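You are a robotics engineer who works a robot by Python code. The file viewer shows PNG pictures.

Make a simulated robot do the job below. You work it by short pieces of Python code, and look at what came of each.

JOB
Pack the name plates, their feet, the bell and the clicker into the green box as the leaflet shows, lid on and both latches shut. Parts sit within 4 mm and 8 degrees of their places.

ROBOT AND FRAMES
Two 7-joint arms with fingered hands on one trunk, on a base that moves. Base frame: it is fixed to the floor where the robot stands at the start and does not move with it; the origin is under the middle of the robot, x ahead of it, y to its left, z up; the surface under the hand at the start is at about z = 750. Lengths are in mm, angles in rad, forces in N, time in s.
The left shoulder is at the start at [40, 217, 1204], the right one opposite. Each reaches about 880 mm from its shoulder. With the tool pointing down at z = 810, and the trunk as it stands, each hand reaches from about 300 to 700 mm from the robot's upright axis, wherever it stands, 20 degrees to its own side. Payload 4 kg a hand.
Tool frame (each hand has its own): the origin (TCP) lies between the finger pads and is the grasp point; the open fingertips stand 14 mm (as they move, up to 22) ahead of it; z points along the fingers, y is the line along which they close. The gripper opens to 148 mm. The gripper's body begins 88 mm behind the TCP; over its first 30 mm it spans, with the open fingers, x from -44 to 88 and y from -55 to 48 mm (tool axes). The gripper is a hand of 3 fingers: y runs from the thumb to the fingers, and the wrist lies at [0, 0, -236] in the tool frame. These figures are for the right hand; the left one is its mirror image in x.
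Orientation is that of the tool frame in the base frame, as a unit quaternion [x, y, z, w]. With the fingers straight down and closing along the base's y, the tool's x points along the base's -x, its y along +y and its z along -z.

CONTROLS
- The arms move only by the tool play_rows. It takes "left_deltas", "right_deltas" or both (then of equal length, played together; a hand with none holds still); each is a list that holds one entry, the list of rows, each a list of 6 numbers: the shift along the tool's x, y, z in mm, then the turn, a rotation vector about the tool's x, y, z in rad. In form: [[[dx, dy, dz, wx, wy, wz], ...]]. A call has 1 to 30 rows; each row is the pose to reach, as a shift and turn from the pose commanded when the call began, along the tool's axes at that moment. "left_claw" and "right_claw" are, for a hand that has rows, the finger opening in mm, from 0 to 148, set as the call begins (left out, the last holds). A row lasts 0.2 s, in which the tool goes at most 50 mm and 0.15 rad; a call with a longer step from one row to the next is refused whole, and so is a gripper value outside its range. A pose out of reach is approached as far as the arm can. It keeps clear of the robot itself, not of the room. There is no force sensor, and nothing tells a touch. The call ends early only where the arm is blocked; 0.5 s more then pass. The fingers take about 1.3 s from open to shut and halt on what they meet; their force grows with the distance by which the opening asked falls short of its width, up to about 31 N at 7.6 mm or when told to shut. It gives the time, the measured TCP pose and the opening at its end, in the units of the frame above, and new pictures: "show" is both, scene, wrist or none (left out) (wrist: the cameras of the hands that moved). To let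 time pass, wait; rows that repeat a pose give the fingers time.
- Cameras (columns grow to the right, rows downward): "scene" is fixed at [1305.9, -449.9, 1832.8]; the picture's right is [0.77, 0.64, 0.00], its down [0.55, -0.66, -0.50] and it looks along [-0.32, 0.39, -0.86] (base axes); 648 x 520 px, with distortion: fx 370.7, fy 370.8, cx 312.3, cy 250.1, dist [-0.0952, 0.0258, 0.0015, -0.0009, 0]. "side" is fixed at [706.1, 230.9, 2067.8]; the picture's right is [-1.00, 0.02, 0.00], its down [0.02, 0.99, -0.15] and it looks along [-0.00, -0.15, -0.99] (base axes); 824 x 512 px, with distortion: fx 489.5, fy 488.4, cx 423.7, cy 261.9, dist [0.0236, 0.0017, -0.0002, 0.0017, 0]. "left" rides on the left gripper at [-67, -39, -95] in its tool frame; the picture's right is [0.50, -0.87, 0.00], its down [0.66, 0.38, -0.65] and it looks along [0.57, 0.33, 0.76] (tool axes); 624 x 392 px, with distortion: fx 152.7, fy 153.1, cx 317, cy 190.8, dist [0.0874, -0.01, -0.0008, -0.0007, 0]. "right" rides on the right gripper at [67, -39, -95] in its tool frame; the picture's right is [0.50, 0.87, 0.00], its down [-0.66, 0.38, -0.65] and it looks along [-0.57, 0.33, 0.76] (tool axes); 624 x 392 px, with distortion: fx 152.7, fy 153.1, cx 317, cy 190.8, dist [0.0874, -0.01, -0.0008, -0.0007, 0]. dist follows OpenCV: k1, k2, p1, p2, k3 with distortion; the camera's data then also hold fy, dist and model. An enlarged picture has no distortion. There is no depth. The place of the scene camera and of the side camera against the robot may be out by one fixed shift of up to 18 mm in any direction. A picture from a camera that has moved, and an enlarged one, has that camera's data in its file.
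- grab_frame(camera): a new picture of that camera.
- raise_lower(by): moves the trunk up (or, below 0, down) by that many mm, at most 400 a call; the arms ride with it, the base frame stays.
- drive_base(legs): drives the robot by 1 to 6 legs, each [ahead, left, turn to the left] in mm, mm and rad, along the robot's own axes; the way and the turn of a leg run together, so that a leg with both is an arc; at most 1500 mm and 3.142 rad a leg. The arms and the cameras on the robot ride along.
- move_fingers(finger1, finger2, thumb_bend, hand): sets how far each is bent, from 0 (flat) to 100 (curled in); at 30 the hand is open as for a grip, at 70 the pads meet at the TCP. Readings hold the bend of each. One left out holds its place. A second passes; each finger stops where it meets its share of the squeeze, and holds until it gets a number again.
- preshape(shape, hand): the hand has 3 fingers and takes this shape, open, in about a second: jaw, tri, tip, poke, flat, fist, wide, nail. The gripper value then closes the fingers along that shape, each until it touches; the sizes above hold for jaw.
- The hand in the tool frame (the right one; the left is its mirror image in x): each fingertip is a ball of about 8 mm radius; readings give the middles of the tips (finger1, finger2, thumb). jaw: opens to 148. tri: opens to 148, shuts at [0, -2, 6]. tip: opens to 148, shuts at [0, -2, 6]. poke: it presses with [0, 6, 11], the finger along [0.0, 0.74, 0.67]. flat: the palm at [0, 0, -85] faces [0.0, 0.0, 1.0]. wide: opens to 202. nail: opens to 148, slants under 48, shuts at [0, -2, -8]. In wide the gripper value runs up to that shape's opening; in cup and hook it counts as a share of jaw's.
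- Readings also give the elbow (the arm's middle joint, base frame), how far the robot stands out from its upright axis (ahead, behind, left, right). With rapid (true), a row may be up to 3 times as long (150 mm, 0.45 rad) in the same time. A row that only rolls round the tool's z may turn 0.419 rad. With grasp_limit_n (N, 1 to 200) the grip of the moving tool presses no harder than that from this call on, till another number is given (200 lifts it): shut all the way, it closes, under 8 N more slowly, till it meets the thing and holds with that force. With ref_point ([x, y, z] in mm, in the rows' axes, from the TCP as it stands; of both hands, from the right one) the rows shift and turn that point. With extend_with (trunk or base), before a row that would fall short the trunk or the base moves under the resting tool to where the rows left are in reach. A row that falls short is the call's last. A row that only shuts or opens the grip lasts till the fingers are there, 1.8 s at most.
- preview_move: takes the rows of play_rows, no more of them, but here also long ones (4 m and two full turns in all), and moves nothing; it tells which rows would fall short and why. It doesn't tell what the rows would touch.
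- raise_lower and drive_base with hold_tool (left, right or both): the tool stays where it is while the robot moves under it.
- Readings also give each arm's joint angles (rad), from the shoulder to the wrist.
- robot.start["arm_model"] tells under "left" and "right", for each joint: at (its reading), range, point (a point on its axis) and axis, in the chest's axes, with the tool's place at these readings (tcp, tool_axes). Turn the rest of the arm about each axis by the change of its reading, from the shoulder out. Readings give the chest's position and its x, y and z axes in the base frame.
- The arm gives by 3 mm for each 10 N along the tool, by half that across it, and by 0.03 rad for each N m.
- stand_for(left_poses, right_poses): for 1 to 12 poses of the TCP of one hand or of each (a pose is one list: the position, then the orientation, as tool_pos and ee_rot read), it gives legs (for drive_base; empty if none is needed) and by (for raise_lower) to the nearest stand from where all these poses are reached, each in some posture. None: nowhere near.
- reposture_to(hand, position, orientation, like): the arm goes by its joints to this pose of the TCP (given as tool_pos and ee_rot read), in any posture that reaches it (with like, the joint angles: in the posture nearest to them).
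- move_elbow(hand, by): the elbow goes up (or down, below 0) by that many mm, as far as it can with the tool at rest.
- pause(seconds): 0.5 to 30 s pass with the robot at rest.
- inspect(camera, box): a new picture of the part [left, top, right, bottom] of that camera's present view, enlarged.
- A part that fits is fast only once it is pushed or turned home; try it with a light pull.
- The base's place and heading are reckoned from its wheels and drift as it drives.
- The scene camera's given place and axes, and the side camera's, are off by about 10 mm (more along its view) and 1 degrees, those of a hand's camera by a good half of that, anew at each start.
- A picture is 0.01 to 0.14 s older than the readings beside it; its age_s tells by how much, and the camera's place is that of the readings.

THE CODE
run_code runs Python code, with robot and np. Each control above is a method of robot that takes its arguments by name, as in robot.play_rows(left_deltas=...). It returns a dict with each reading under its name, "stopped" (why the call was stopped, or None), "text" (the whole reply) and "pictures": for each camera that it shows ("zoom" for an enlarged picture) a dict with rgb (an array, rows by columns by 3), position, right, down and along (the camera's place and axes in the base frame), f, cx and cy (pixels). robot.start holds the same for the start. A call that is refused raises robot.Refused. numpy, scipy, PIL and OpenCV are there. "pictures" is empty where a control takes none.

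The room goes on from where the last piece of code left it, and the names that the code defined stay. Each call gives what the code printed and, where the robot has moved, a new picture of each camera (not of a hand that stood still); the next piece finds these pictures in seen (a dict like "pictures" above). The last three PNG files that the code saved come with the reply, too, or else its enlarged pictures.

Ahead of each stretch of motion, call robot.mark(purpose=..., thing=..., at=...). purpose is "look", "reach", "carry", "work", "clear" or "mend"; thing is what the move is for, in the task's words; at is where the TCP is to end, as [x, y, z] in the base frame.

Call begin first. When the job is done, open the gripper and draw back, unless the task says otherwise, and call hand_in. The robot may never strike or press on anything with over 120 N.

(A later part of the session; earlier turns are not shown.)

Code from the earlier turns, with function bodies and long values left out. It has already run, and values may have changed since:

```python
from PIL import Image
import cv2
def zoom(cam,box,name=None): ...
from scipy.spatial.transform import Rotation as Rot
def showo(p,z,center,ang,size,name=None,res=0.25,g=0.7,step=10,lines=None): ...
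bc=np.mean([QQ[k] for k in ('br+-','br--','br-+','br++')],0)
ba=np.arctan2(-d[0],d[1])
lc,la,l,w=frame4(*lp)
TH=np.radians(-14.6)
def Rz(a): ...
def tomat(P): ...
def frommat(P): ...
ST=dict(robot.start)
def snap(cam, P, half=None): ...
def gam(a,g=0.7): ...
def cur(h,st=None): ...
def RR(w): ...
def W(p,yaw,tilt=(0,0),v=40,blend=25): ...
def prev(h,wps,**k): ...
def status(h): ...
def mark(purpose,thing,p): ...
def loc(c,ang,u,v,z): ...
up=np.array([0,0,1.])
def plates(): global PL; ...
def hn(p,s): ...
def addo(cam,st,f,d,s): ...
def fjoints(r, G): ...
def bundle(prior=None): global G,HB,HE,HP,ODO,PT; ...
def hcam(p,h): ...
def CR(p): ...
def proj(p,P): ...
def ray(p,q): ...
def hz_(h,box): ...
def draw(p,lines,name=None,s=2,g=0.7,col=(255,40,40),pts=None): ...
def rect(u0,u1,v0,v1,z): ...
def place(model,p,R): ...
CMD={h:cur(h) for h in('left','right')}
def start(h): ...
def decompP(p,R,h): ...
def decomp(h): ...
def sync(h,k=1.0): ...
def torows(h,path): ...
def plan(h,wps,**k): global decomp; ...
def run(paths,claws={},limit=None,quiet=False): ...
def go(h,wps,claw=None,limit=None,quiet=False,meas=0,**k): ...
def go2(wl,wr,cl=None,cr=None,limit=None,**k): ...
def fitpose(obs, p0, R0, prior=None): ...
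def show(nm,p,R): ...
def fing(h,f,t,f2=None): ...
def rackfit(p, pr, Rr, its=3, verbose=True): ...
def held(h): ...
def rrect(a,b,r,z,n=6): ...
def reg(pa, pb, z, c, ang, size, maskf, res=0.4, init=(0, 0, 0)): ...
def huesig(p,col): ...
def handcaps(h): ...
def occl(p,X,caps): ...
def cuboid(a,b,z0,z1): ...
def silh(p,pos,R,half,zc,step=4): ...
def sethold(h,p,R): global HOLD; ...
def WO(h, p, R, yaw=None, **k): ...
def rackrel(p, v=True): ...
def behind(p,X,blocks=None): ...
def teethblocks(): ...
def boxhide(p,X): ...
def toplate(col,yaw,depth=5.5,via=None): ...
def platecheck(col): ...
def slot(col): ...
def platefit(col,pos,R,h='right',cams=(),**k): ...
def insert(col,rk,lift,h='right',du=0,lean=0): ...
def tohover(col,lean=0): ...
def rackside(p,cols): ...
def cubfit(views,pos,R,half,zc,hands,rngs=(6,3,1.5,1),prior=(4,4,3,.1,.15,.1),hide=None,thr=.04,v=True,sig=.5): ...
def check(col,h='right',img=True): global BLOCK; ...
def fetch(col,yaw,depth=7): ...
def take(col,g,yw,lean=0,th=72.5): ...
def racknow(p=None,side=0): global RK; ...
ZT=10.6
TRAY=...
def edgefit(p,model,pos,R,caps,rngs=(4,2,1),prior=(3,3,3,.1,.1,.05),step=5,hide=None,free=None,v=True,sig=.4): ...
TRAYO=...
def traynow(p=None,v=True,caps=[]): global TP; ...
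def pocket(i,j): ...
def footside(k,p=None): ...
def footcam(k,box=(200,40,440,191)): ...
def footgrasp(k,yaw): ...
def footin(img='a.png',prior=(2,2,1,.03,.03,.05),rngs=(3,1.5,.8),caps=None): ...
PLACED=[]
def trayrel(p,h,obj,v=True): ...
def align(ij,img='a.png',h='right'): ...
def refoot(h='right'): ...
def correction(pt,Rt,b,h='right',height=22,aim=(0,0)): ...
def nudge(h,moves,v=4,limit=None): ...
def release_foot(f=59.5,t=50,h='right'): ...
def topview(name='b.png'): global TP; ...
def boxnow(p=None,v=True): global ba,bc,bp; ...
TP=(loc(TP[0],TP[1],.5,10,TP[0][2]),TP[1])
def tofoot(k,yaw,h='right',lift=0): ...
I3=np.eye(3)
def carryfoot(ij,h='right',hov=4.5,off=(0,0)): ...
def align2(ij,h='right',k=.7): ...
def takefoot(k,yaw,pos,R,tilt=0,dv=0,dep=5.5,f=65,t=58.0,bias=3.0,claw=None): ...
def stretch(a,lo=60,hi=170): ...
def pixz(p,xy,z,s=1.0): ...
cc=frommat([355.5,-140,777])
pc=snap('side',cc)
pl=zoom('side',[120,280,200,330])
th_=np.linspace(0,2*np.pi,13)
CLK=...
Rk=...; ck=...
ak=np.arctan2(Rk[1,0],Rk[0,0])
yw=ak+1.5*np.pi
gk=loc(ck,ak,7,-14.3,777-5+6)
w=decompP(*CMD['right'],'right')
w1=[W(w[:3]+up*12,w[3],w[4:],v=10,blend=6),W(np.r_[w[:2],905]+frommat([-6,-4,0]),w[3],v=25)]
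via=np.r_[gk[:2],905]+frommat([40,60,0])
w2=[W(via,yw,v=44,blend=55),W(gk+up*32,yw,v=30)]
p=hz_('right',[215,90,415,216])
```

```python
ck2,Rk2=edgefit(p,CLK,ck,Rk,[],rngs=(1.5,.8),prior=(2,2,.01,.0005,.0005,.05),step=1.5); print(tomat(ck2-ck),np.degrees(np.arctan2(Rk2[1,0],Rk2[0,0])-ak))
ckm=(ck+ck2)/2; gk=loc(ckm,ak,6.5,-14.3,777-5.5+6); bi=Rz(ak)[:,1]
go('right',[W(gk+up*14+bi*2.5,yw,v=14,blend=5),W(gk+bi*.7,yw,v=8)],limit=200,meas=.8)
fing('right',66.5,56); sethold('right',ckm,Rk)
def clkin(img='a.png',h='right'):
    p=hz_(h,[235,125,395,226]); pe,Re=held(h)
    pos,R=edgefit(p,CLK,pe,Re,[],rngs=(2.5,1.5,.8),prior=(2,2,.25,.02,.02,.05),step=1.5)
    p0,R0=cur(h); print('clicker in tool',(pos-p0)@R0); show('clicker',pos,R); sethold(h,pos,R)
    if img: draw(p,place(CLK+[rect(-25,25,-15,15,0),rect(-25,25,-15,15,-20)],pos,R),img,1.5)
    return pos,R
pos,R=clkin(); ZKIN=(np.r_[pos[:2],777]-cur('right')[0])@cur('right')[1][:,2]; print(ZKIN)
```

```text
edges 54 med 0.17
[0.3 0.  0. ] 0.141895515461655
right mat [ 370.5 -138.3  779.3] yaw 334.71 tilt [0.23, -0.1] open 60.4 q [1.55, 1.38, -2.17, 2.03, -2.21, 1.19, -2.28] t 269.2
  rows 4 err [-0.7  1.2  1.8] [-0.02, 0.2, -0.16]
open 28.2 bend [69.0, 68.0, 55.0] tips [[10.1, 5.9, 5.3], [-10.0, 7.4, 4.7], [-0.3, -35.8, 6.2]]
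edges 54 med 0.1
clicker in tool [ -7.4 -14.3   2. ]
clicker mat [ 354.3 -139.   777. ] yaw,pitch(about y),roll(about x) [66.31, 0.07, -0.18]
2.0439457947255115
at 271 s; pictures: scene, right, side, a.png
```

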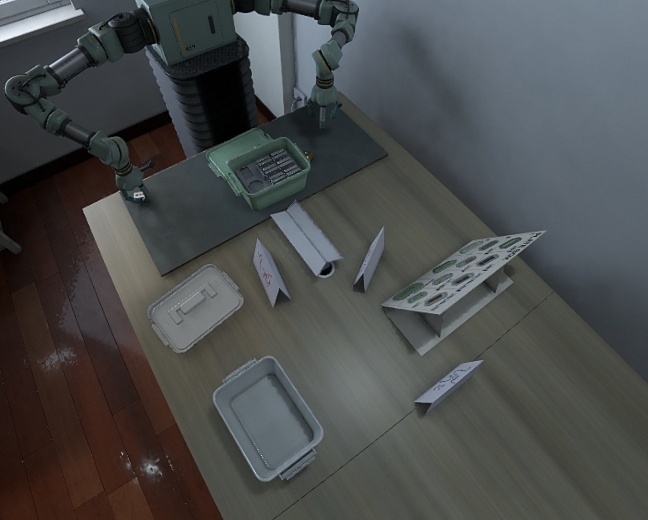

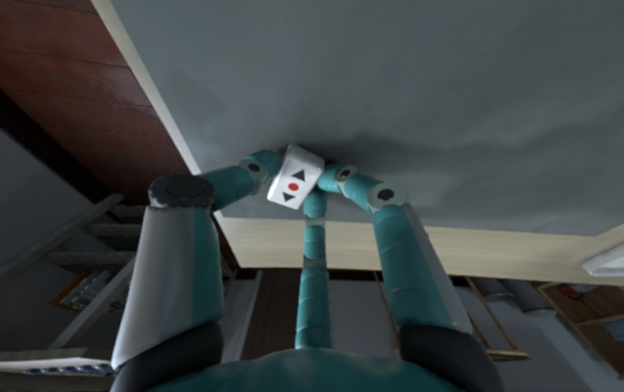

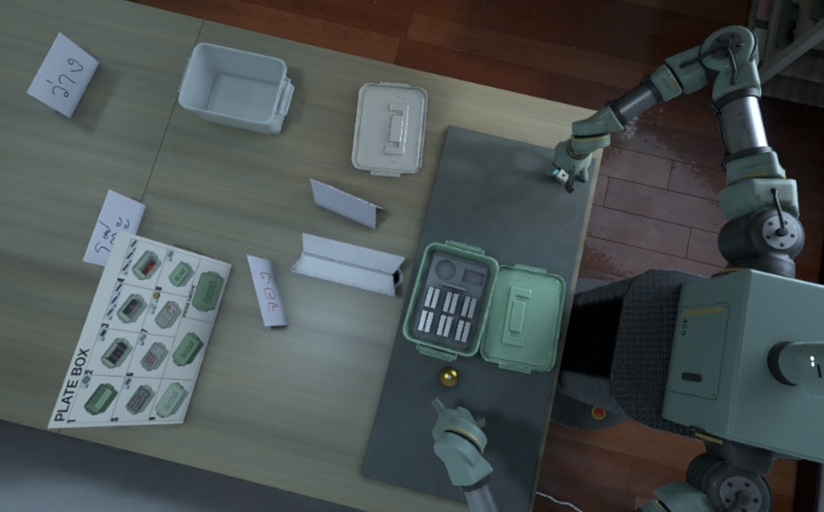

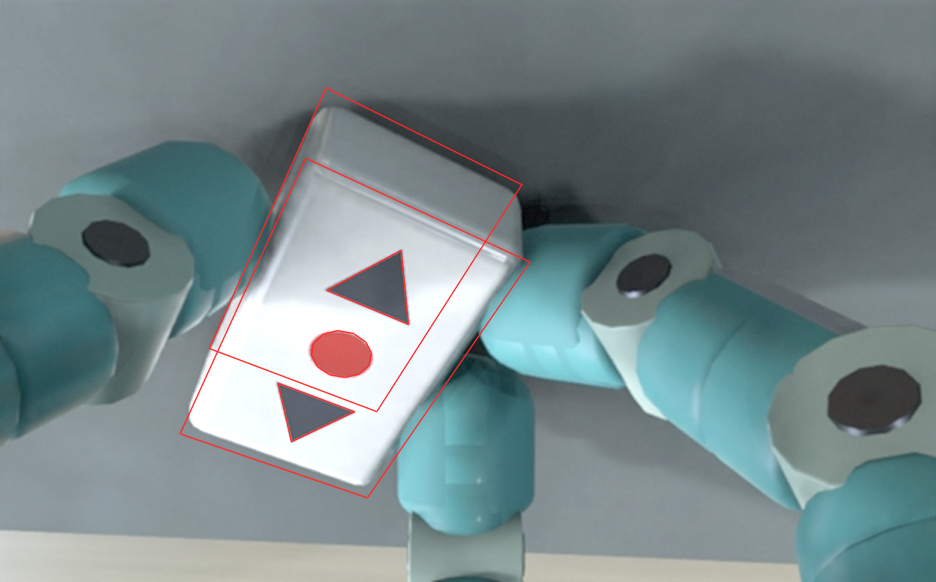

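```python
h='right'; t=loc(TP[0],TP[1],-40+.5,-68+1,TP[0][2]+5+20); Rs=Rz(TP[1]); w=decompP(*CMD[h],h)
mark('carry','clicker',t)
wps=[W(w[:3]+up*16,w[3],w[4:],v=12,blend=8),W(np.r_[w[:2],900]+frommat([40,40,0]),w[3]-.25,w[4:],v=38,blend=45),WO(h,np.r_[t[:2],922]+frommat([-20,-70,0]),Rs,yaw=TH+1.5*np.pi,v=42,blend=30),WO(h,np.r_[t[:2],920],Rs,yaw=TH+1.5*np.pi,v=35,blend=22),WO(h,t+up*(5.6+5.5),Rs,yaw=TH+1.5*np.pi,v=20)]
go(h,wps); print(ST['right_fingertips'])
def alignc(img='a.png',h='right'):
    pos,R=clkin(None)
    p=hz_(h,[170,50,460,232]); pt,Rt=trayrel(p,h,[(pos-R[:,2]*10,R,np.array([26.5,16.5,11.5]))])
    b=(pos-R[:,2]*20-pt)@Rt-np.array([-40,-68,ZT]); e=Rot.from_matrix(Rt.T@R).as_euler('ZYX')
    print('tray seen off by',tomat(pt-TP[0]),'| bottom vs pocket',b.round(2).tolist(),'yaw,tilts',np.degrees(e).round(2).tolist(),'TCP in box',(cur(h)[0]-np.r_[bc[:2],0])@Rz(ba))
    draw(p,place(CLK+[rect(-25,25,-15,15,-20)],pos,R)+place(TRAY[:9],pt,Rt),img,1.6,.6)
    return pt,Rt,b,e
pt,Rt,b,e=alignc()
```

```text
right mat [546.6 202.6 868.4] yaw 266.53 tilt [0.25, -0.2] open 28.0 q [1.54, 0.43, -1.77, 1.66, -2.11, 1.62, -0.75] t 275.2
  rows 17 err [-0.7  1.4  1.2] [-0.15, 0.1, 0.1]
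[[10.3, 7.3, 4.7], [-10.7, 7.8, 5.5], [-0.2, -33.7, 5.0]]
edges 54 med 0.11
clicker in tool [ -7.5 -13.1   2. ]
clicker mat [539.9 216.1 866.4] yaw,pitch(about y),roll(about x) [-2.62, -0.27, -0.07]
edges 67 med 0.23
tray seen off by [-0.8  0.9  0.4] | bottom vs pocket [0.57, 0.29, 6.27] yaw,tilts [-0.97, -0.11, 0.07] TCP in box [-34.5 -81.9 868.4]
at 275 s; pictures: scene, right, side, a.png
```

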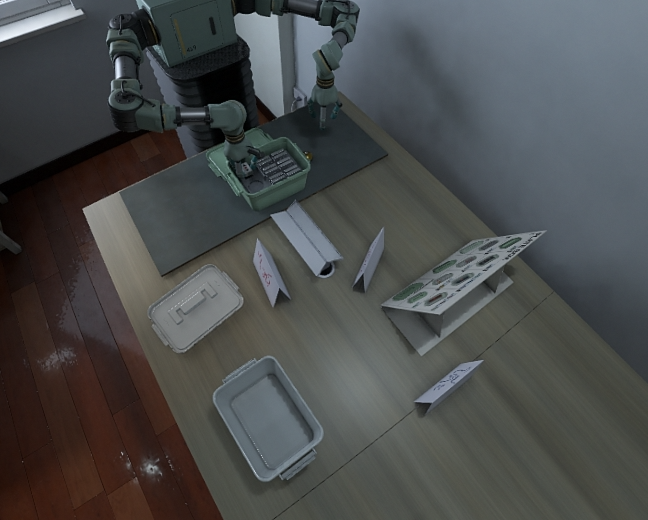

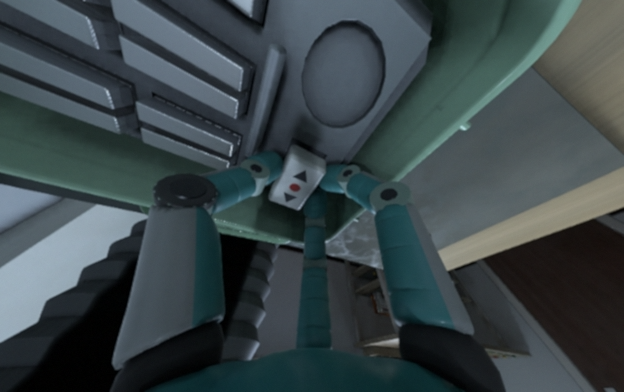

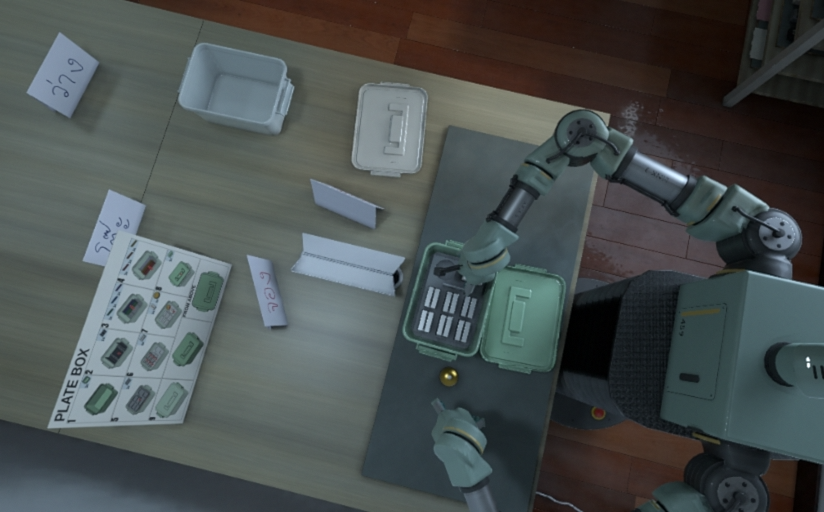

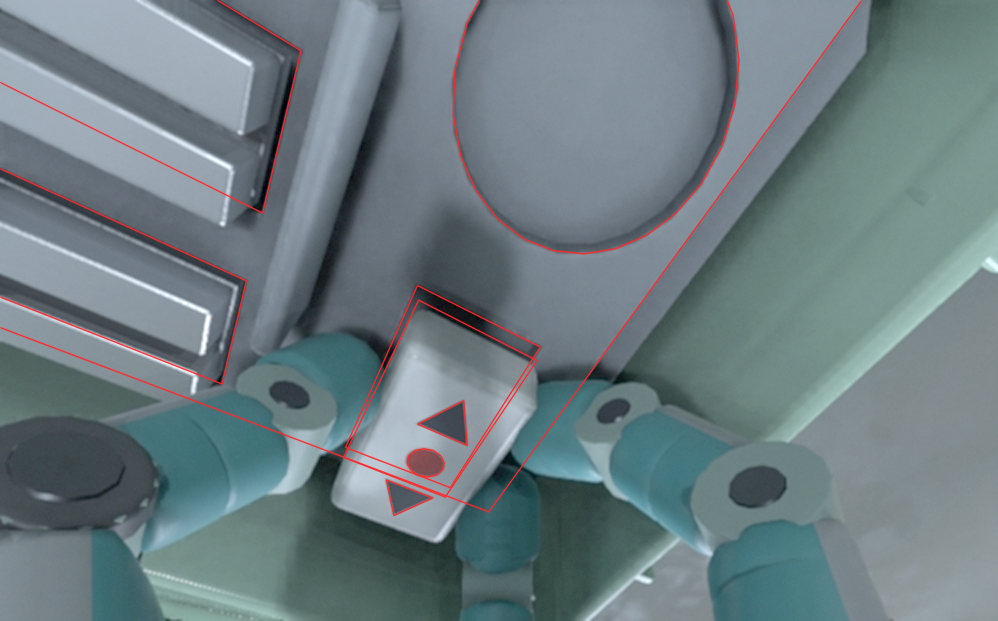

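```python
d,Rd,piv=correction(pt,Rt,b,height=20,aim=(.2,.2))
nudge('right',[(d-up*3,Rd,piv),(d-up*(b[2]+3.3),Rd,piv)],v=3)
print(ST['right_bend'],ST['right_fingertips'])
topview('b.png')
pt,Rt,b,e=alignc()
```

```text
[68.0, 67.0, 55.0] [[10.3, 7.3, 4.7], [-10.7, 7.8, 5.5], [-0.2, -33.7, 5.0]]
box shift [-7.6  6.6] -1.82 corr 0.4 -> [584.  283.3 868.3]
tray in box [-1.6 -1.6] 0.34
edges 54 med 0.08
clicker in tool [ -7.5 -13.1   2. ]
clicker mat [539.7 215.3 856.5] yaw,pitch(about y),roll(about x) [-1.32, -0.38, -0.22]
edges 60 med 0.13
tray seen off by [-1.   1.1  0.9] | bottom vs pocket [0.54, -0.77, -4.14] yaw,tilts [0.35, -0.44, -0.15] TCP in box [-34.4 -82.6 858.5]
at 276 s; pictures: scene, right, side, b.png, a.png
```

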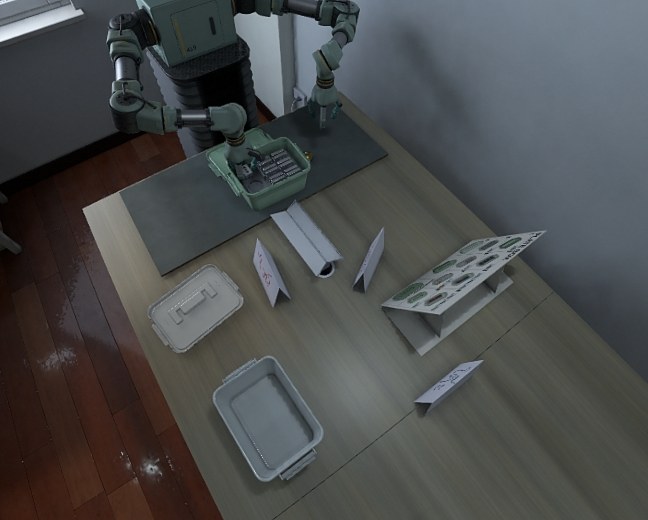

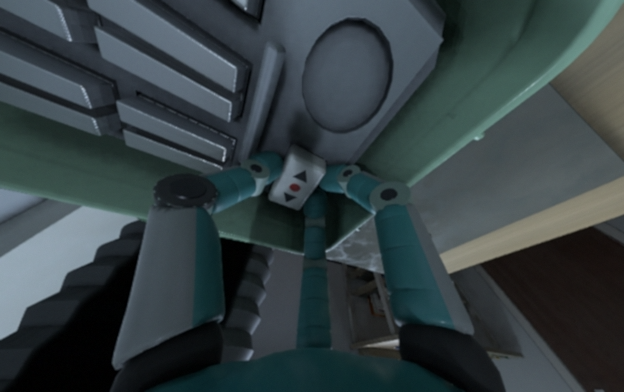

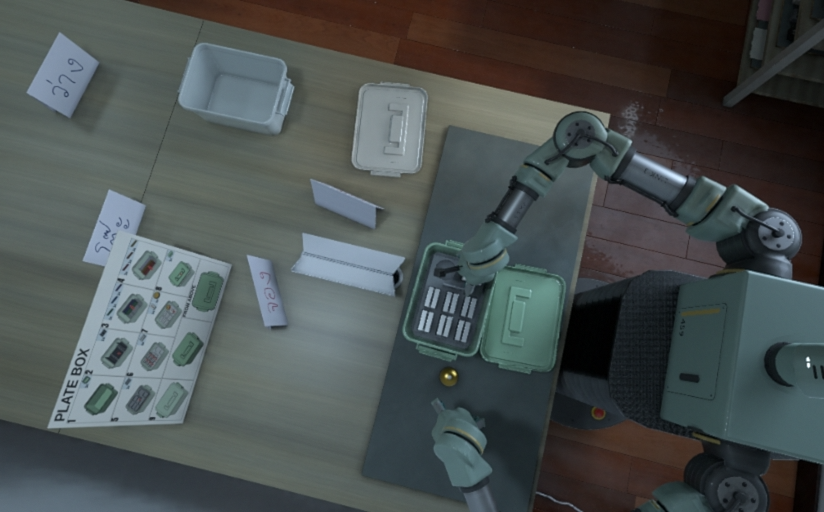

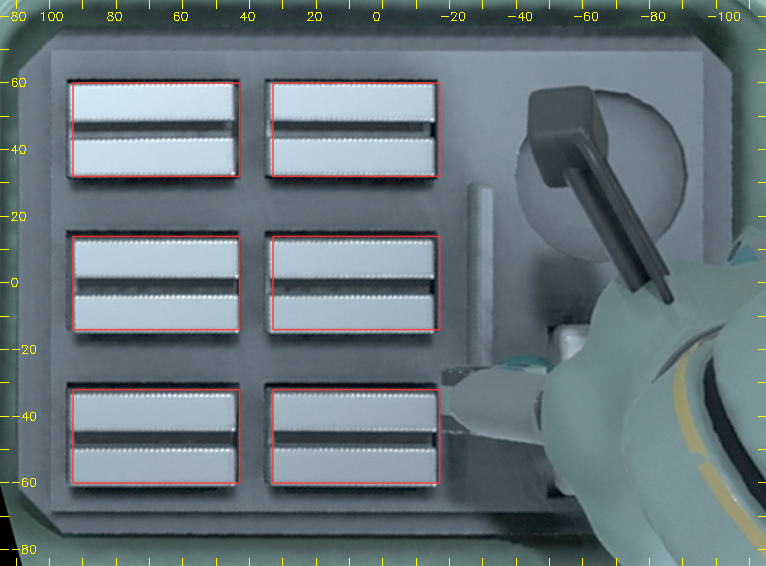

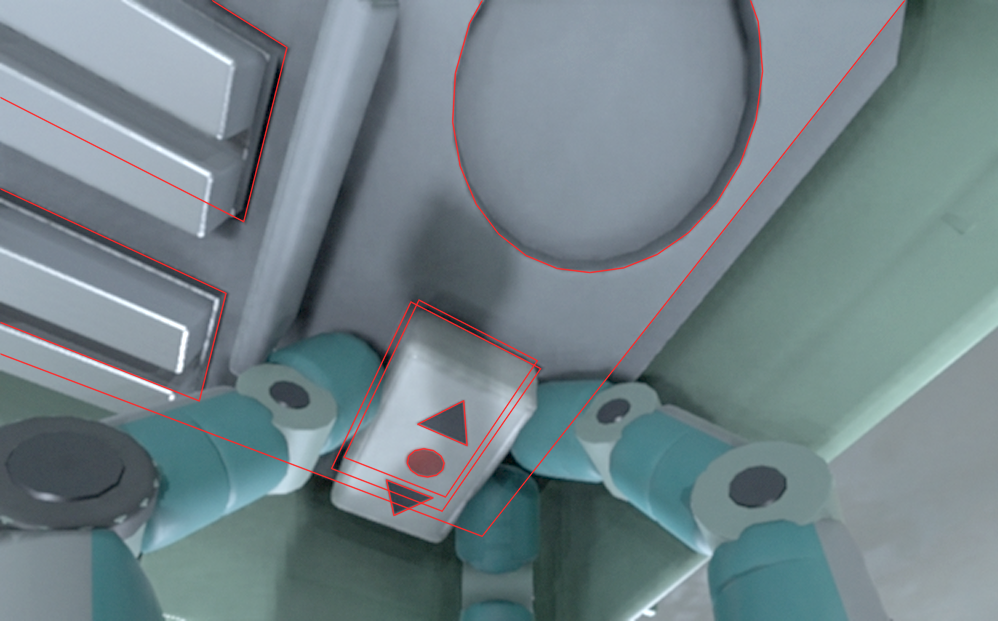

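```python
piv=held('right')[0]; d=Rz(ba)@np.array([1.9,3.1,0])
mark('work','tray',cur('right')[0]+d)
nudge('right',[(d,I3,piv)],v=1.2)
print(ST['right_bend'],ST['right_fingertips'])
topview('b.png')
pt,Rt,b,e=alignc()
```

```text
[61.0, 63.0, 57.0] [[20.2, 8.8, 9.6], [-17.1, 9.0, 7.9], [-0.2, -34.3, 6.8]]
box shift [-7.6  6.7] -1.83 corr 0.4 -> [584.  283.4 868.3]
tray in box [-1.1 -1.1] 0.37
edges 54 med 0.24
clicker in tool [ -6.9 -12.8   2.1]
clicker mat [541.9 215.9 857.9] yaw,pitch(about y),roll(about x) [-2.72, -3.7, 0.28]
edges 71 med 0.15
tray seen off by [-1.3 -0.2  1. ] | bottom vs pocket [3.53, 0.8, -2.88] yaw,tilts [-1.16, -3.63, 0.4] TCP in box [-32.8 -81.8 860. ]
at 278 s; pictures: scene, right, side, b.png, a.png
```

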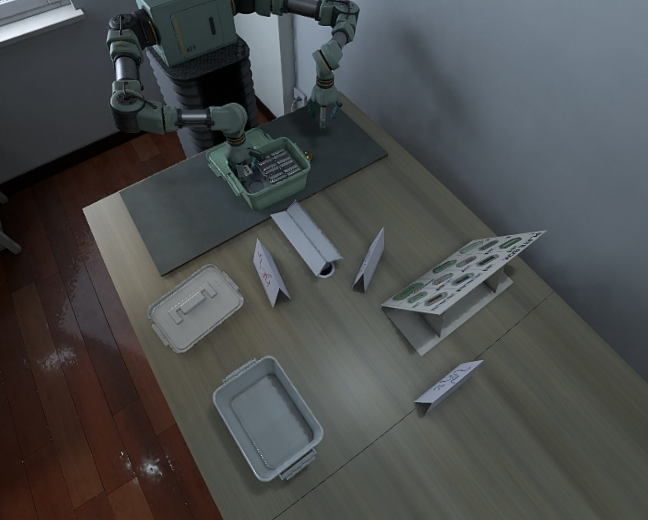

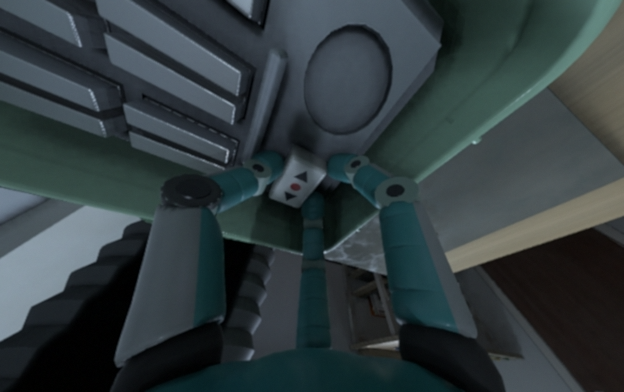

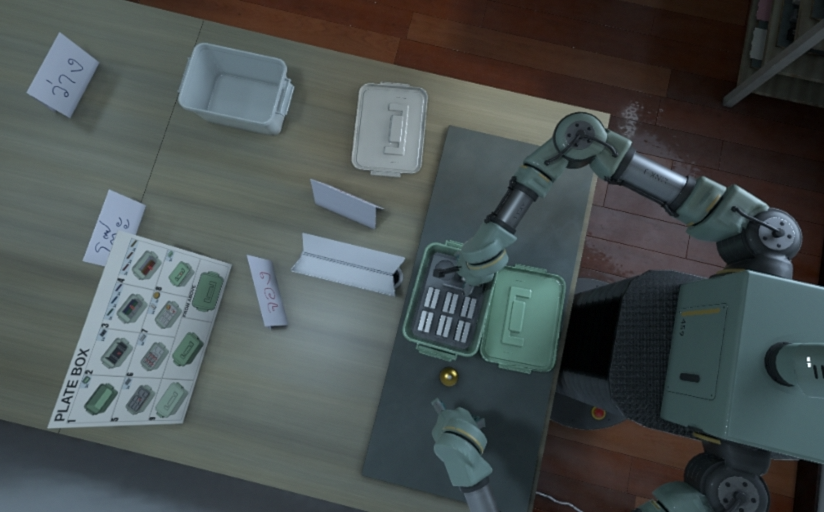

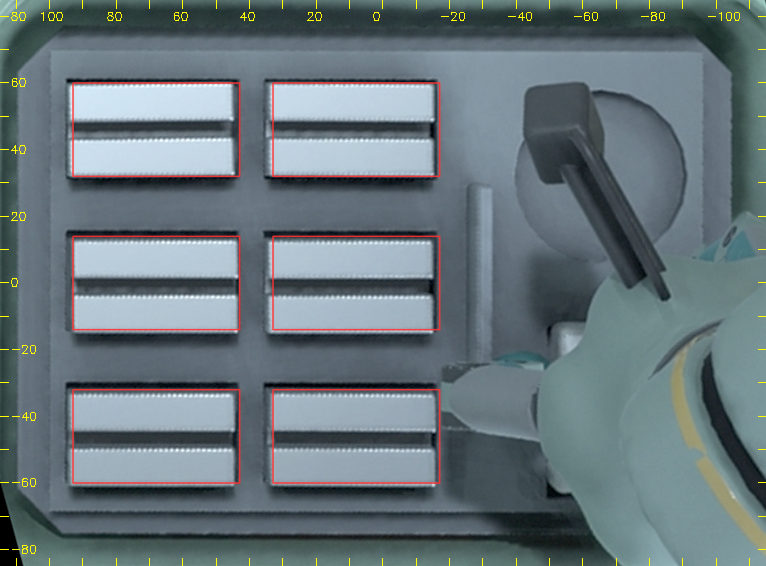

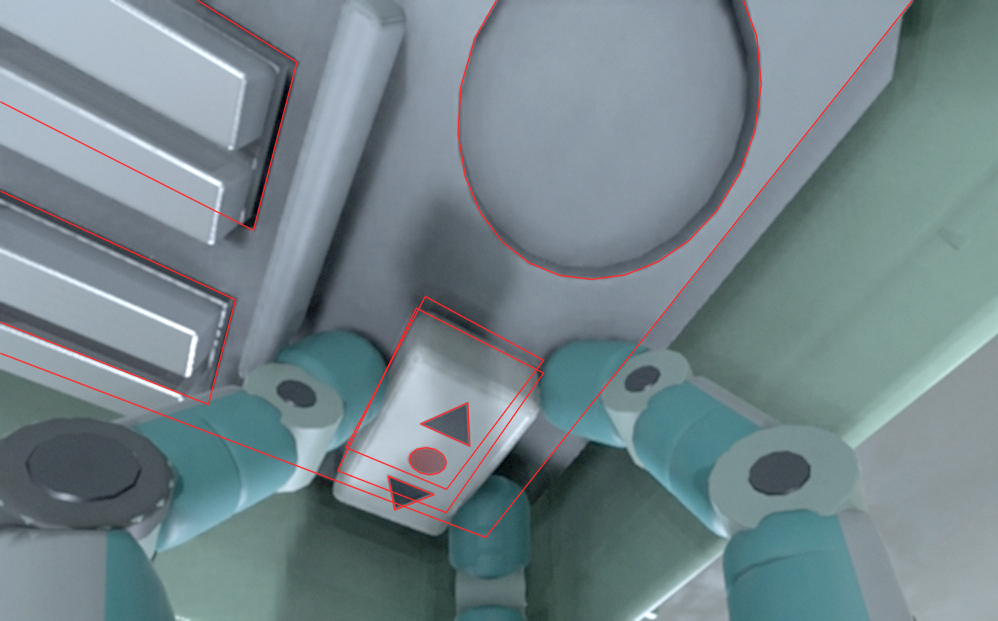

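```python
mark('clear','clicker',cur('right')[0]+up*60)
fing('right',61,54)
topview('b.png')
p=hz_('right',[215,100,415,226]); draw(p,[],'a.png',1.5,.6)
```

```text
open 37.2 bend [61.0, 61.0, 54.0] tips [[20.1, 11.8, 5.9], [-21.1, 11.6, 8.4], [-0.3, -36.5, 5.4]]
box shift [-7.6  6.6] -1.83 corr 0.4 -> [584.  283.4 868.3]
tray in box [-0.9  1.3] -0.04
at 279 s; pictures: scene, right, side, b.png, a.png
```

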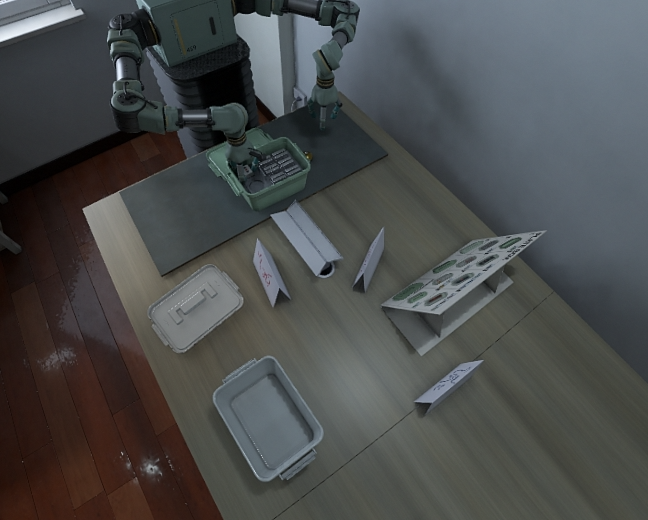

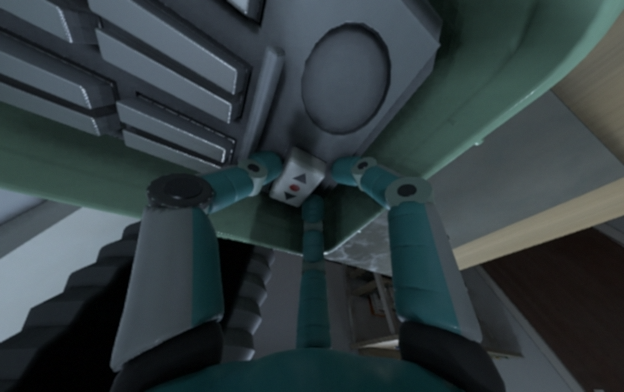

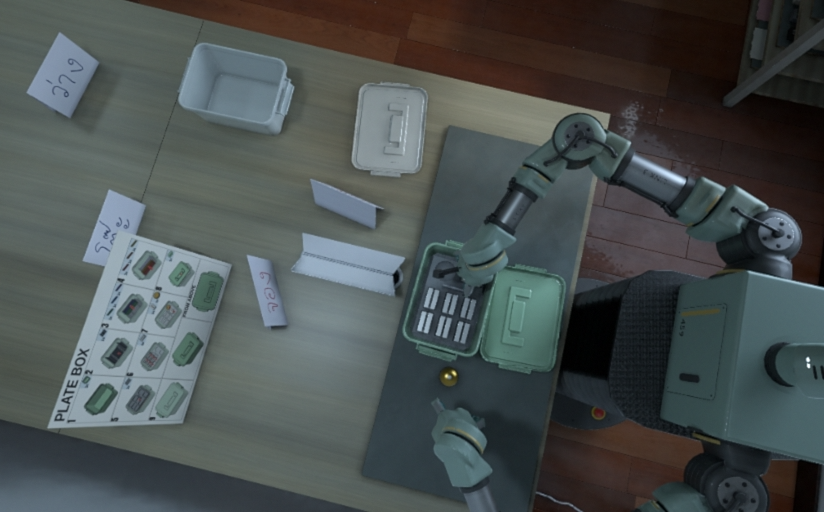

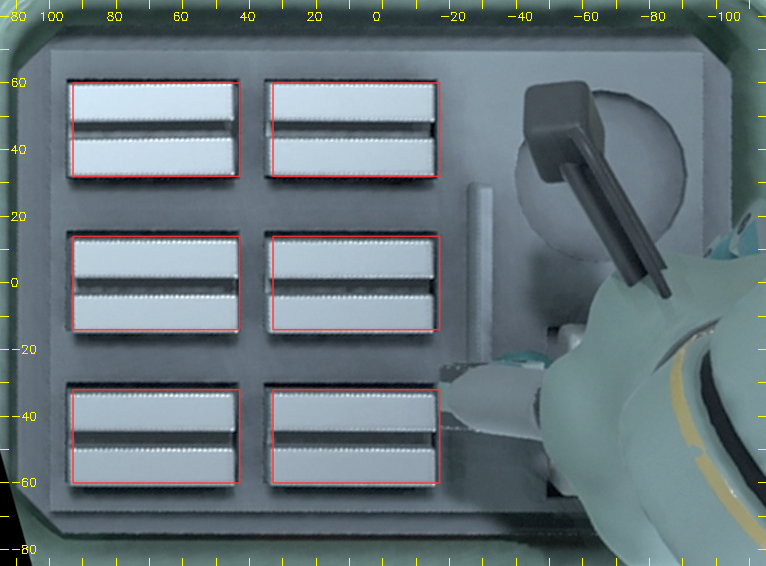

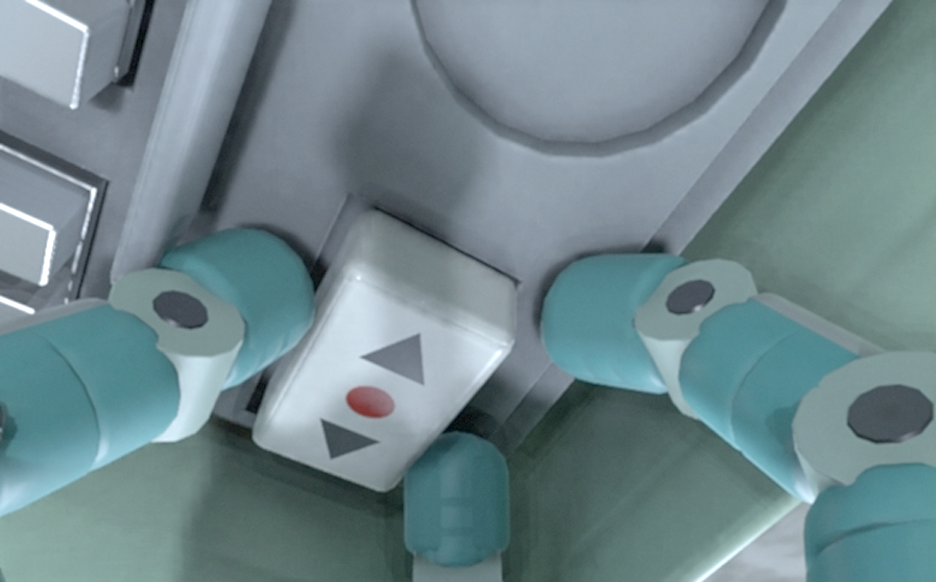

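```python
cb=frommat([538.5,470.3,757]); status('left')
r=robot.grab_frame(camera='left'); Image.fromarray(gam(cv2.resize(r['pictures']['left']['rgb'],None,fx=1.5,fy=1.5),.7)).save('b.png')
pl=hz_('left',[0,0,624,392]); print(proj(pl,np.array([cb,cb+up*34])))
pb=snap('side',cb); showo(pb,770,cb,TH,(110,150),'c.png',res=.16)
ps=snap('scene',cb); draw(ps,[],'a.png',1.3)
```

```text
left mat [519.  559.7 901.3] yaw 260.83 tilt [-0.24, 0.22] open 62.0 q [1.39, 0.87, -1.45, 1.85, -2.31, 1.92, 1.76] t 279.2
[[279.8 165.1]
 [276.3 176.8]]
at 279 s; pictures: b.png, c.png, a.png
```

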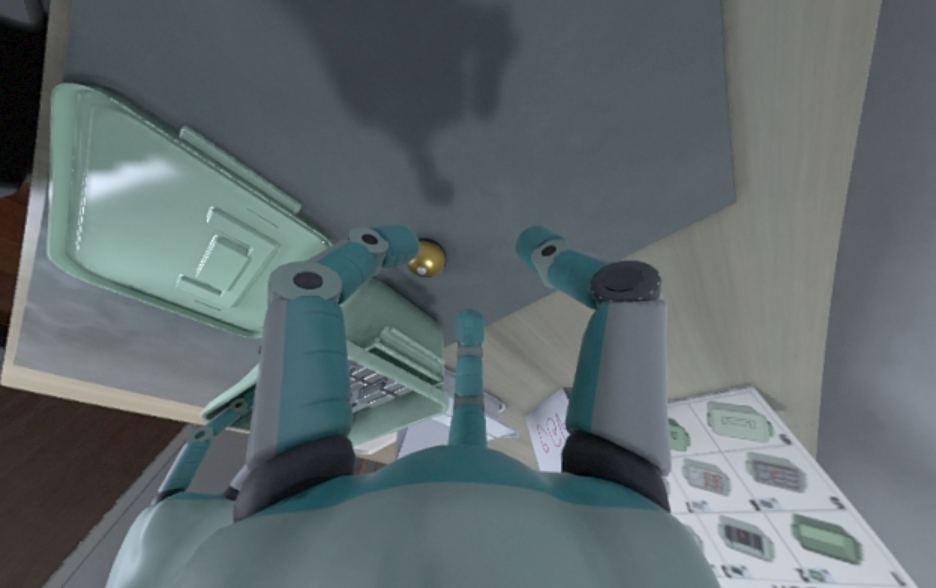

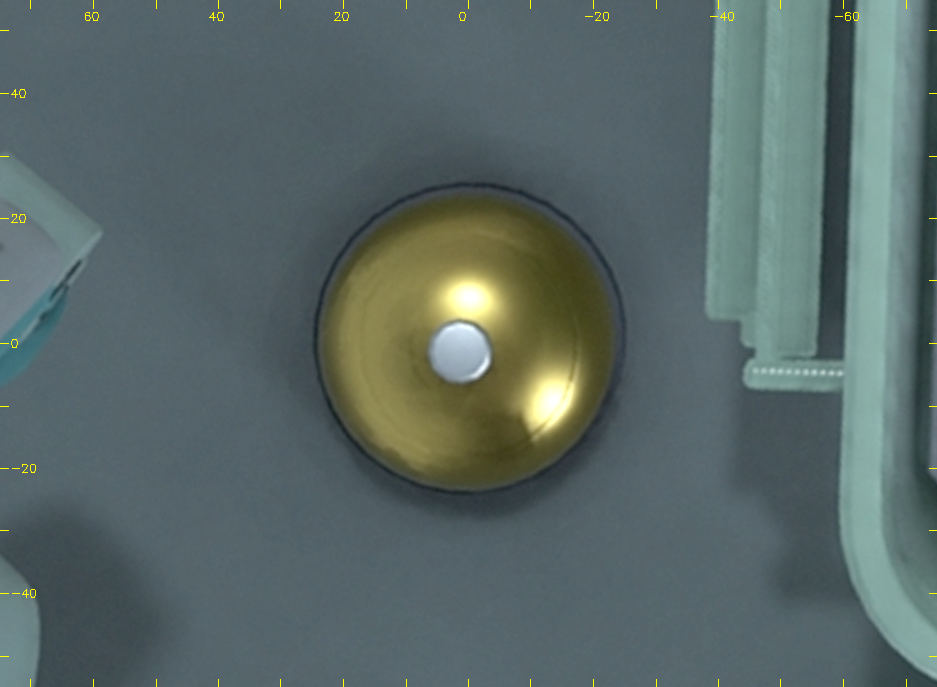

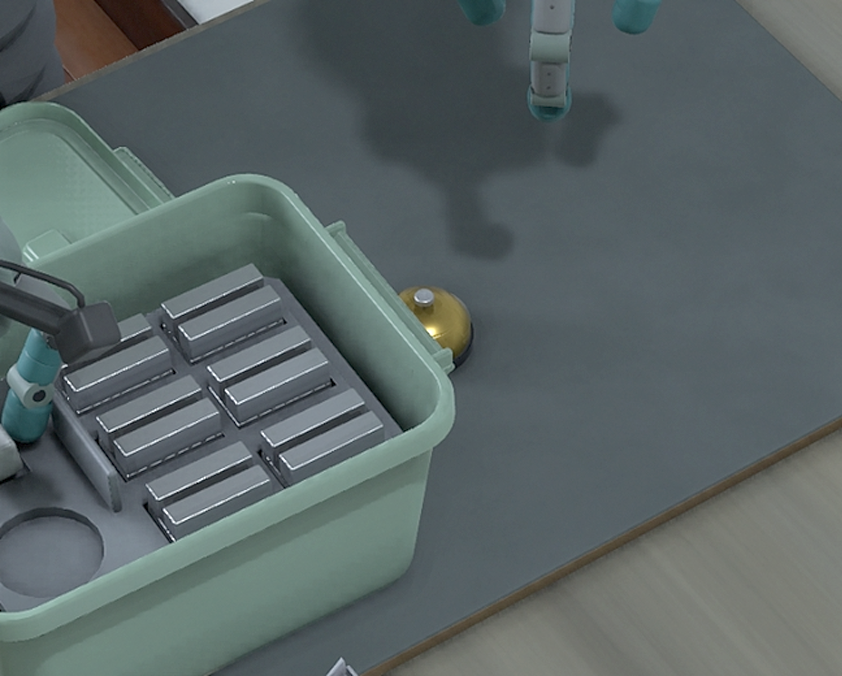

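```python
def circ(r,z,n=36):
    t=np.linspace(0,2*np.pi,n+1); return np.c_[r*np.cos(t),r*np.sin(t),0*t+z]
p=hz_('left',[255,150,315,188])
BELLM=[circ(25,0),circ(25,7),circ(23.5,7),circ(5,34.5)]
draw(p,place(BELLM,cb,np.eye(3)),'a.png',1.5,.6); draw(p,[],'b.png',1.5,.6)
ps=zoom('scene',[292,140,328,169]); ps['cam']='scene'; draw(ps,place(BELLM,cb,np.eye(3)),'c.png',1.2,.6)
```

```text
at 279 s; pictures: a.png, b.png, c.png
```

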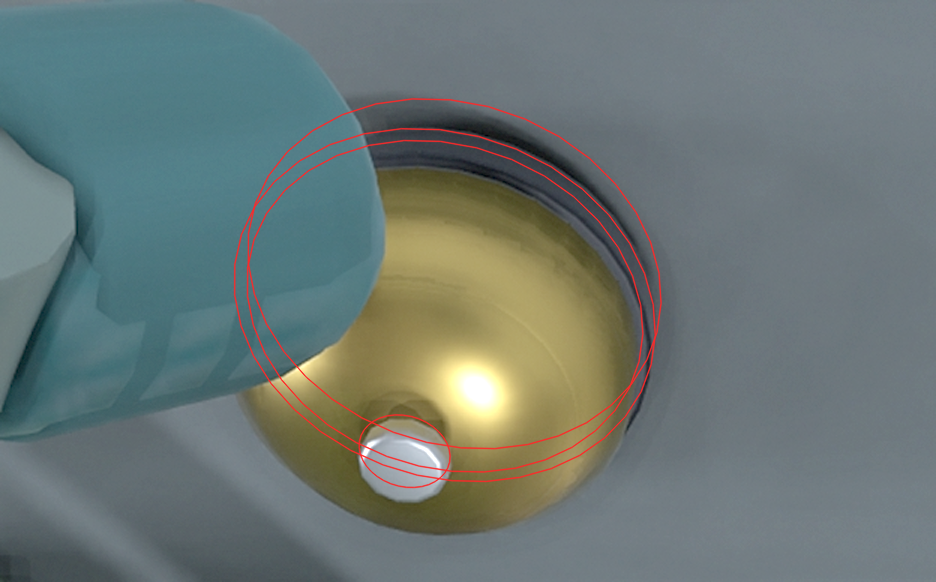

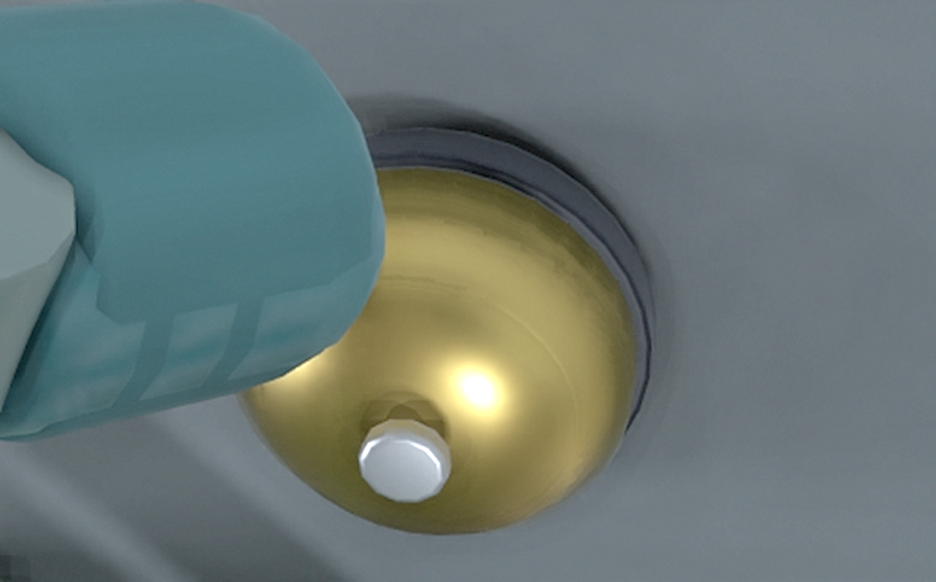

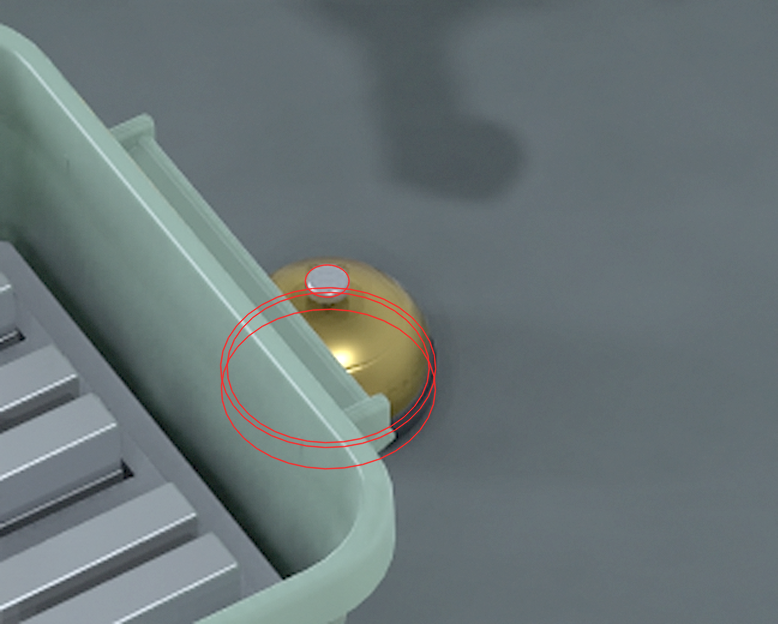

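```python
p=hz_('left',[100,115,200,215]); draw(p,[],'a.png',1.5 if p['rgb'].shape[1]<650 else 1,.8); print(p['rgb'].shape)
pl=snap('side',lc); showo(pl,766,lc,la,(130,190),'b.png',res=.2)
ps=zoom('side',[365,90,430,160]); Image.fromarray(gam(cv2.resize(ps['rgb'],None,fx=1.2,fy=1.2,interpolation=cv2.INTER_CUBIC),1.2)).save('c.png'); print(tomat(lc),np.degrees(la-TH))
```

```text
(388, 624, 3)
[383.8 277.2 763. ] 2.908506541882517
at 279 s; pictures: a.png, b.png, c.png
```

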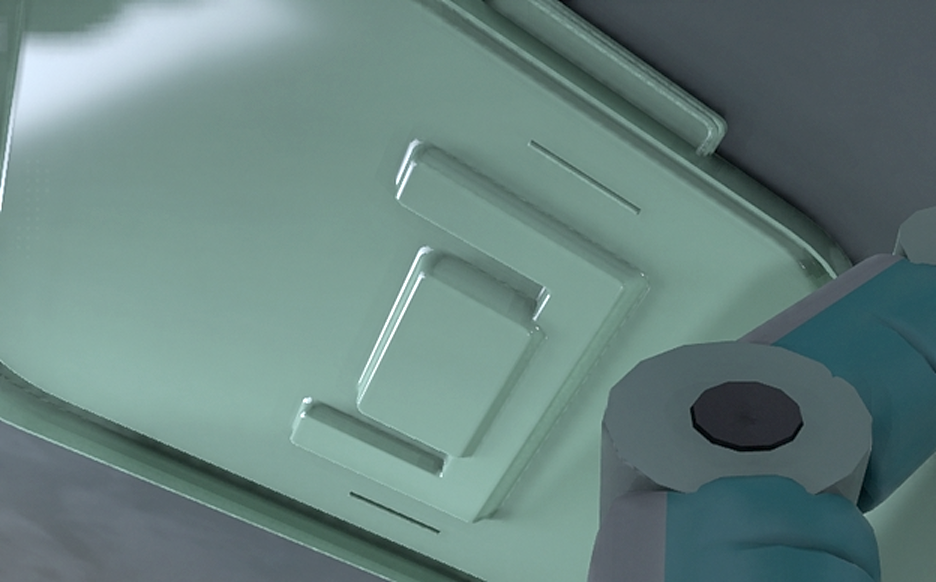

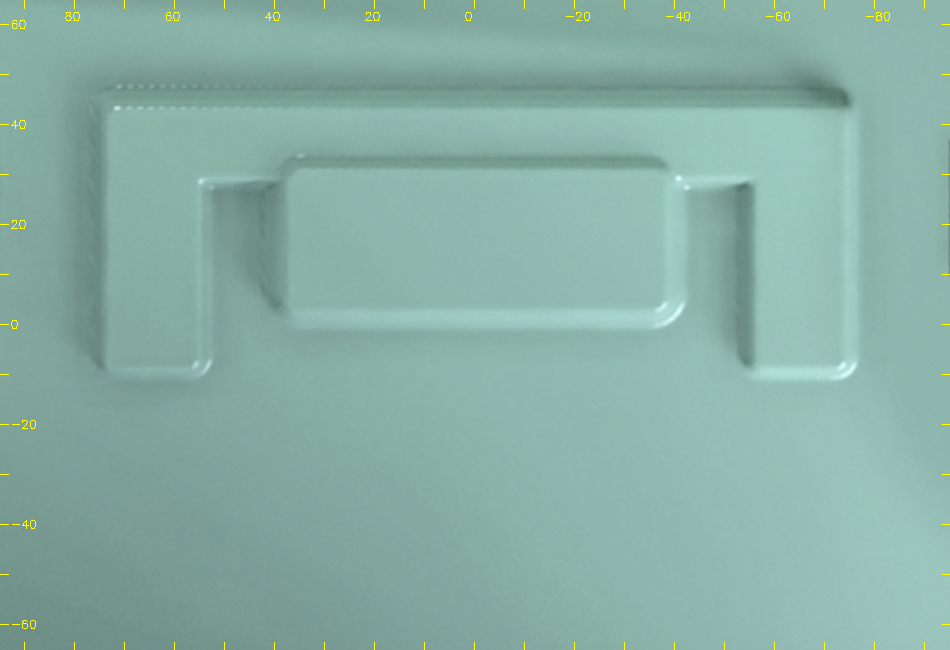

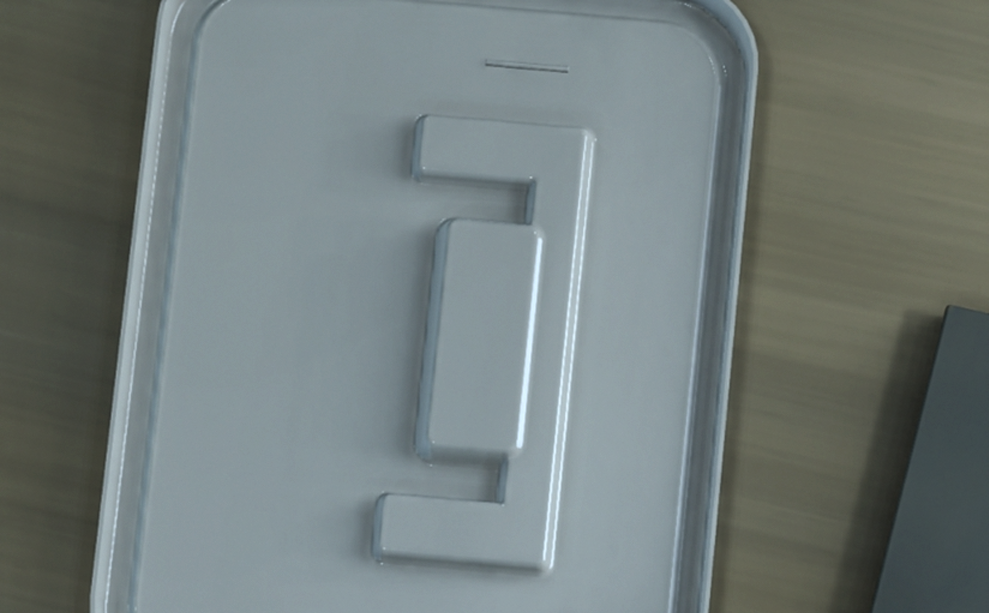

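```python
w=decompP(*CMD['right'],'right')
go('right',[W(w[:3]+up*10,w[3],w[4:],v=6,blend=5),W(np.r_[w[:2],905]+frommat([3,4,0]),w[3],v=25)],quiet=True)
pb=snap('side',cb); cb2,_=edgefit(pb,[circ(25,7),circ(5,34.5,12)],cb,np.eye(3),[],rngs=(1.5,.8),prior=(2,2,.01,.0005,.0005,.0005),step=2); print(tomat(cb2))
cb=cb2; ywb=TH+np.radians(280); Tb=(Rz(ywb)@[0,-np.radians(3.5),0])[:2]
gb=cb+up*(13.7+6)-Rz(ywb)[:,0]*6*np.sin(np.radians(3.5))
mark('reach','bell',gb)
sb=frommat([410,80,880])
wl=[W(gb+up*75+frommat([-4,22,0]),ywb,Tb,v=22,blend=30),W(gb+up*36+frommat([0,3,0]),ywb,Tb,v=16)]
wr=[W(frommat([500,160,925]),TH+np.radians(245),v=36,blend=30),W(frommat([430,90,915]),TH+np.radians(200),v=36,blend=25),W(sb,la+np.pi,v=30)]
go2(wl,wr,cr=80)
topview('b.png')
p=hz_('left',[225,90,425,216]); draw(p,place(BELLM,cb,np.eye(3)),'a.png',1.5)
```

```text
edges 81 med 0.18
[539.2 470.2 757. ]
left mat [538.4 472.8 810.5] yaw 279.9 tilt [-3.63, -0.57] open 62.0 q [1.15, 0.65, -1.38, 1.7, -2.44, 1.79, 2.2] t 284.6
  rows 15 err [-0.8 -0.8 -2.2] [-0.1, -0.17, 0.08]
right mat [408.7  79.2 881.1] yaw 183.05 tilt [0.12, -0.23] open 79.2 q [1.39, 0.9, -1.59, 2.29, -2.36, 1.84, 0.77] t 284.6
  rows 15 err [-1.3 -0.8  1.1] [0.14, 0.06, -0.25]
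box shift [-7.6  6.6] -1.83 corr 0.51 -> [584.  283.4 868.3]
tray in box [-0.9  1.5] -0.14
at 285 s; pictures: scene, right, left, side, b.png, a.png
```

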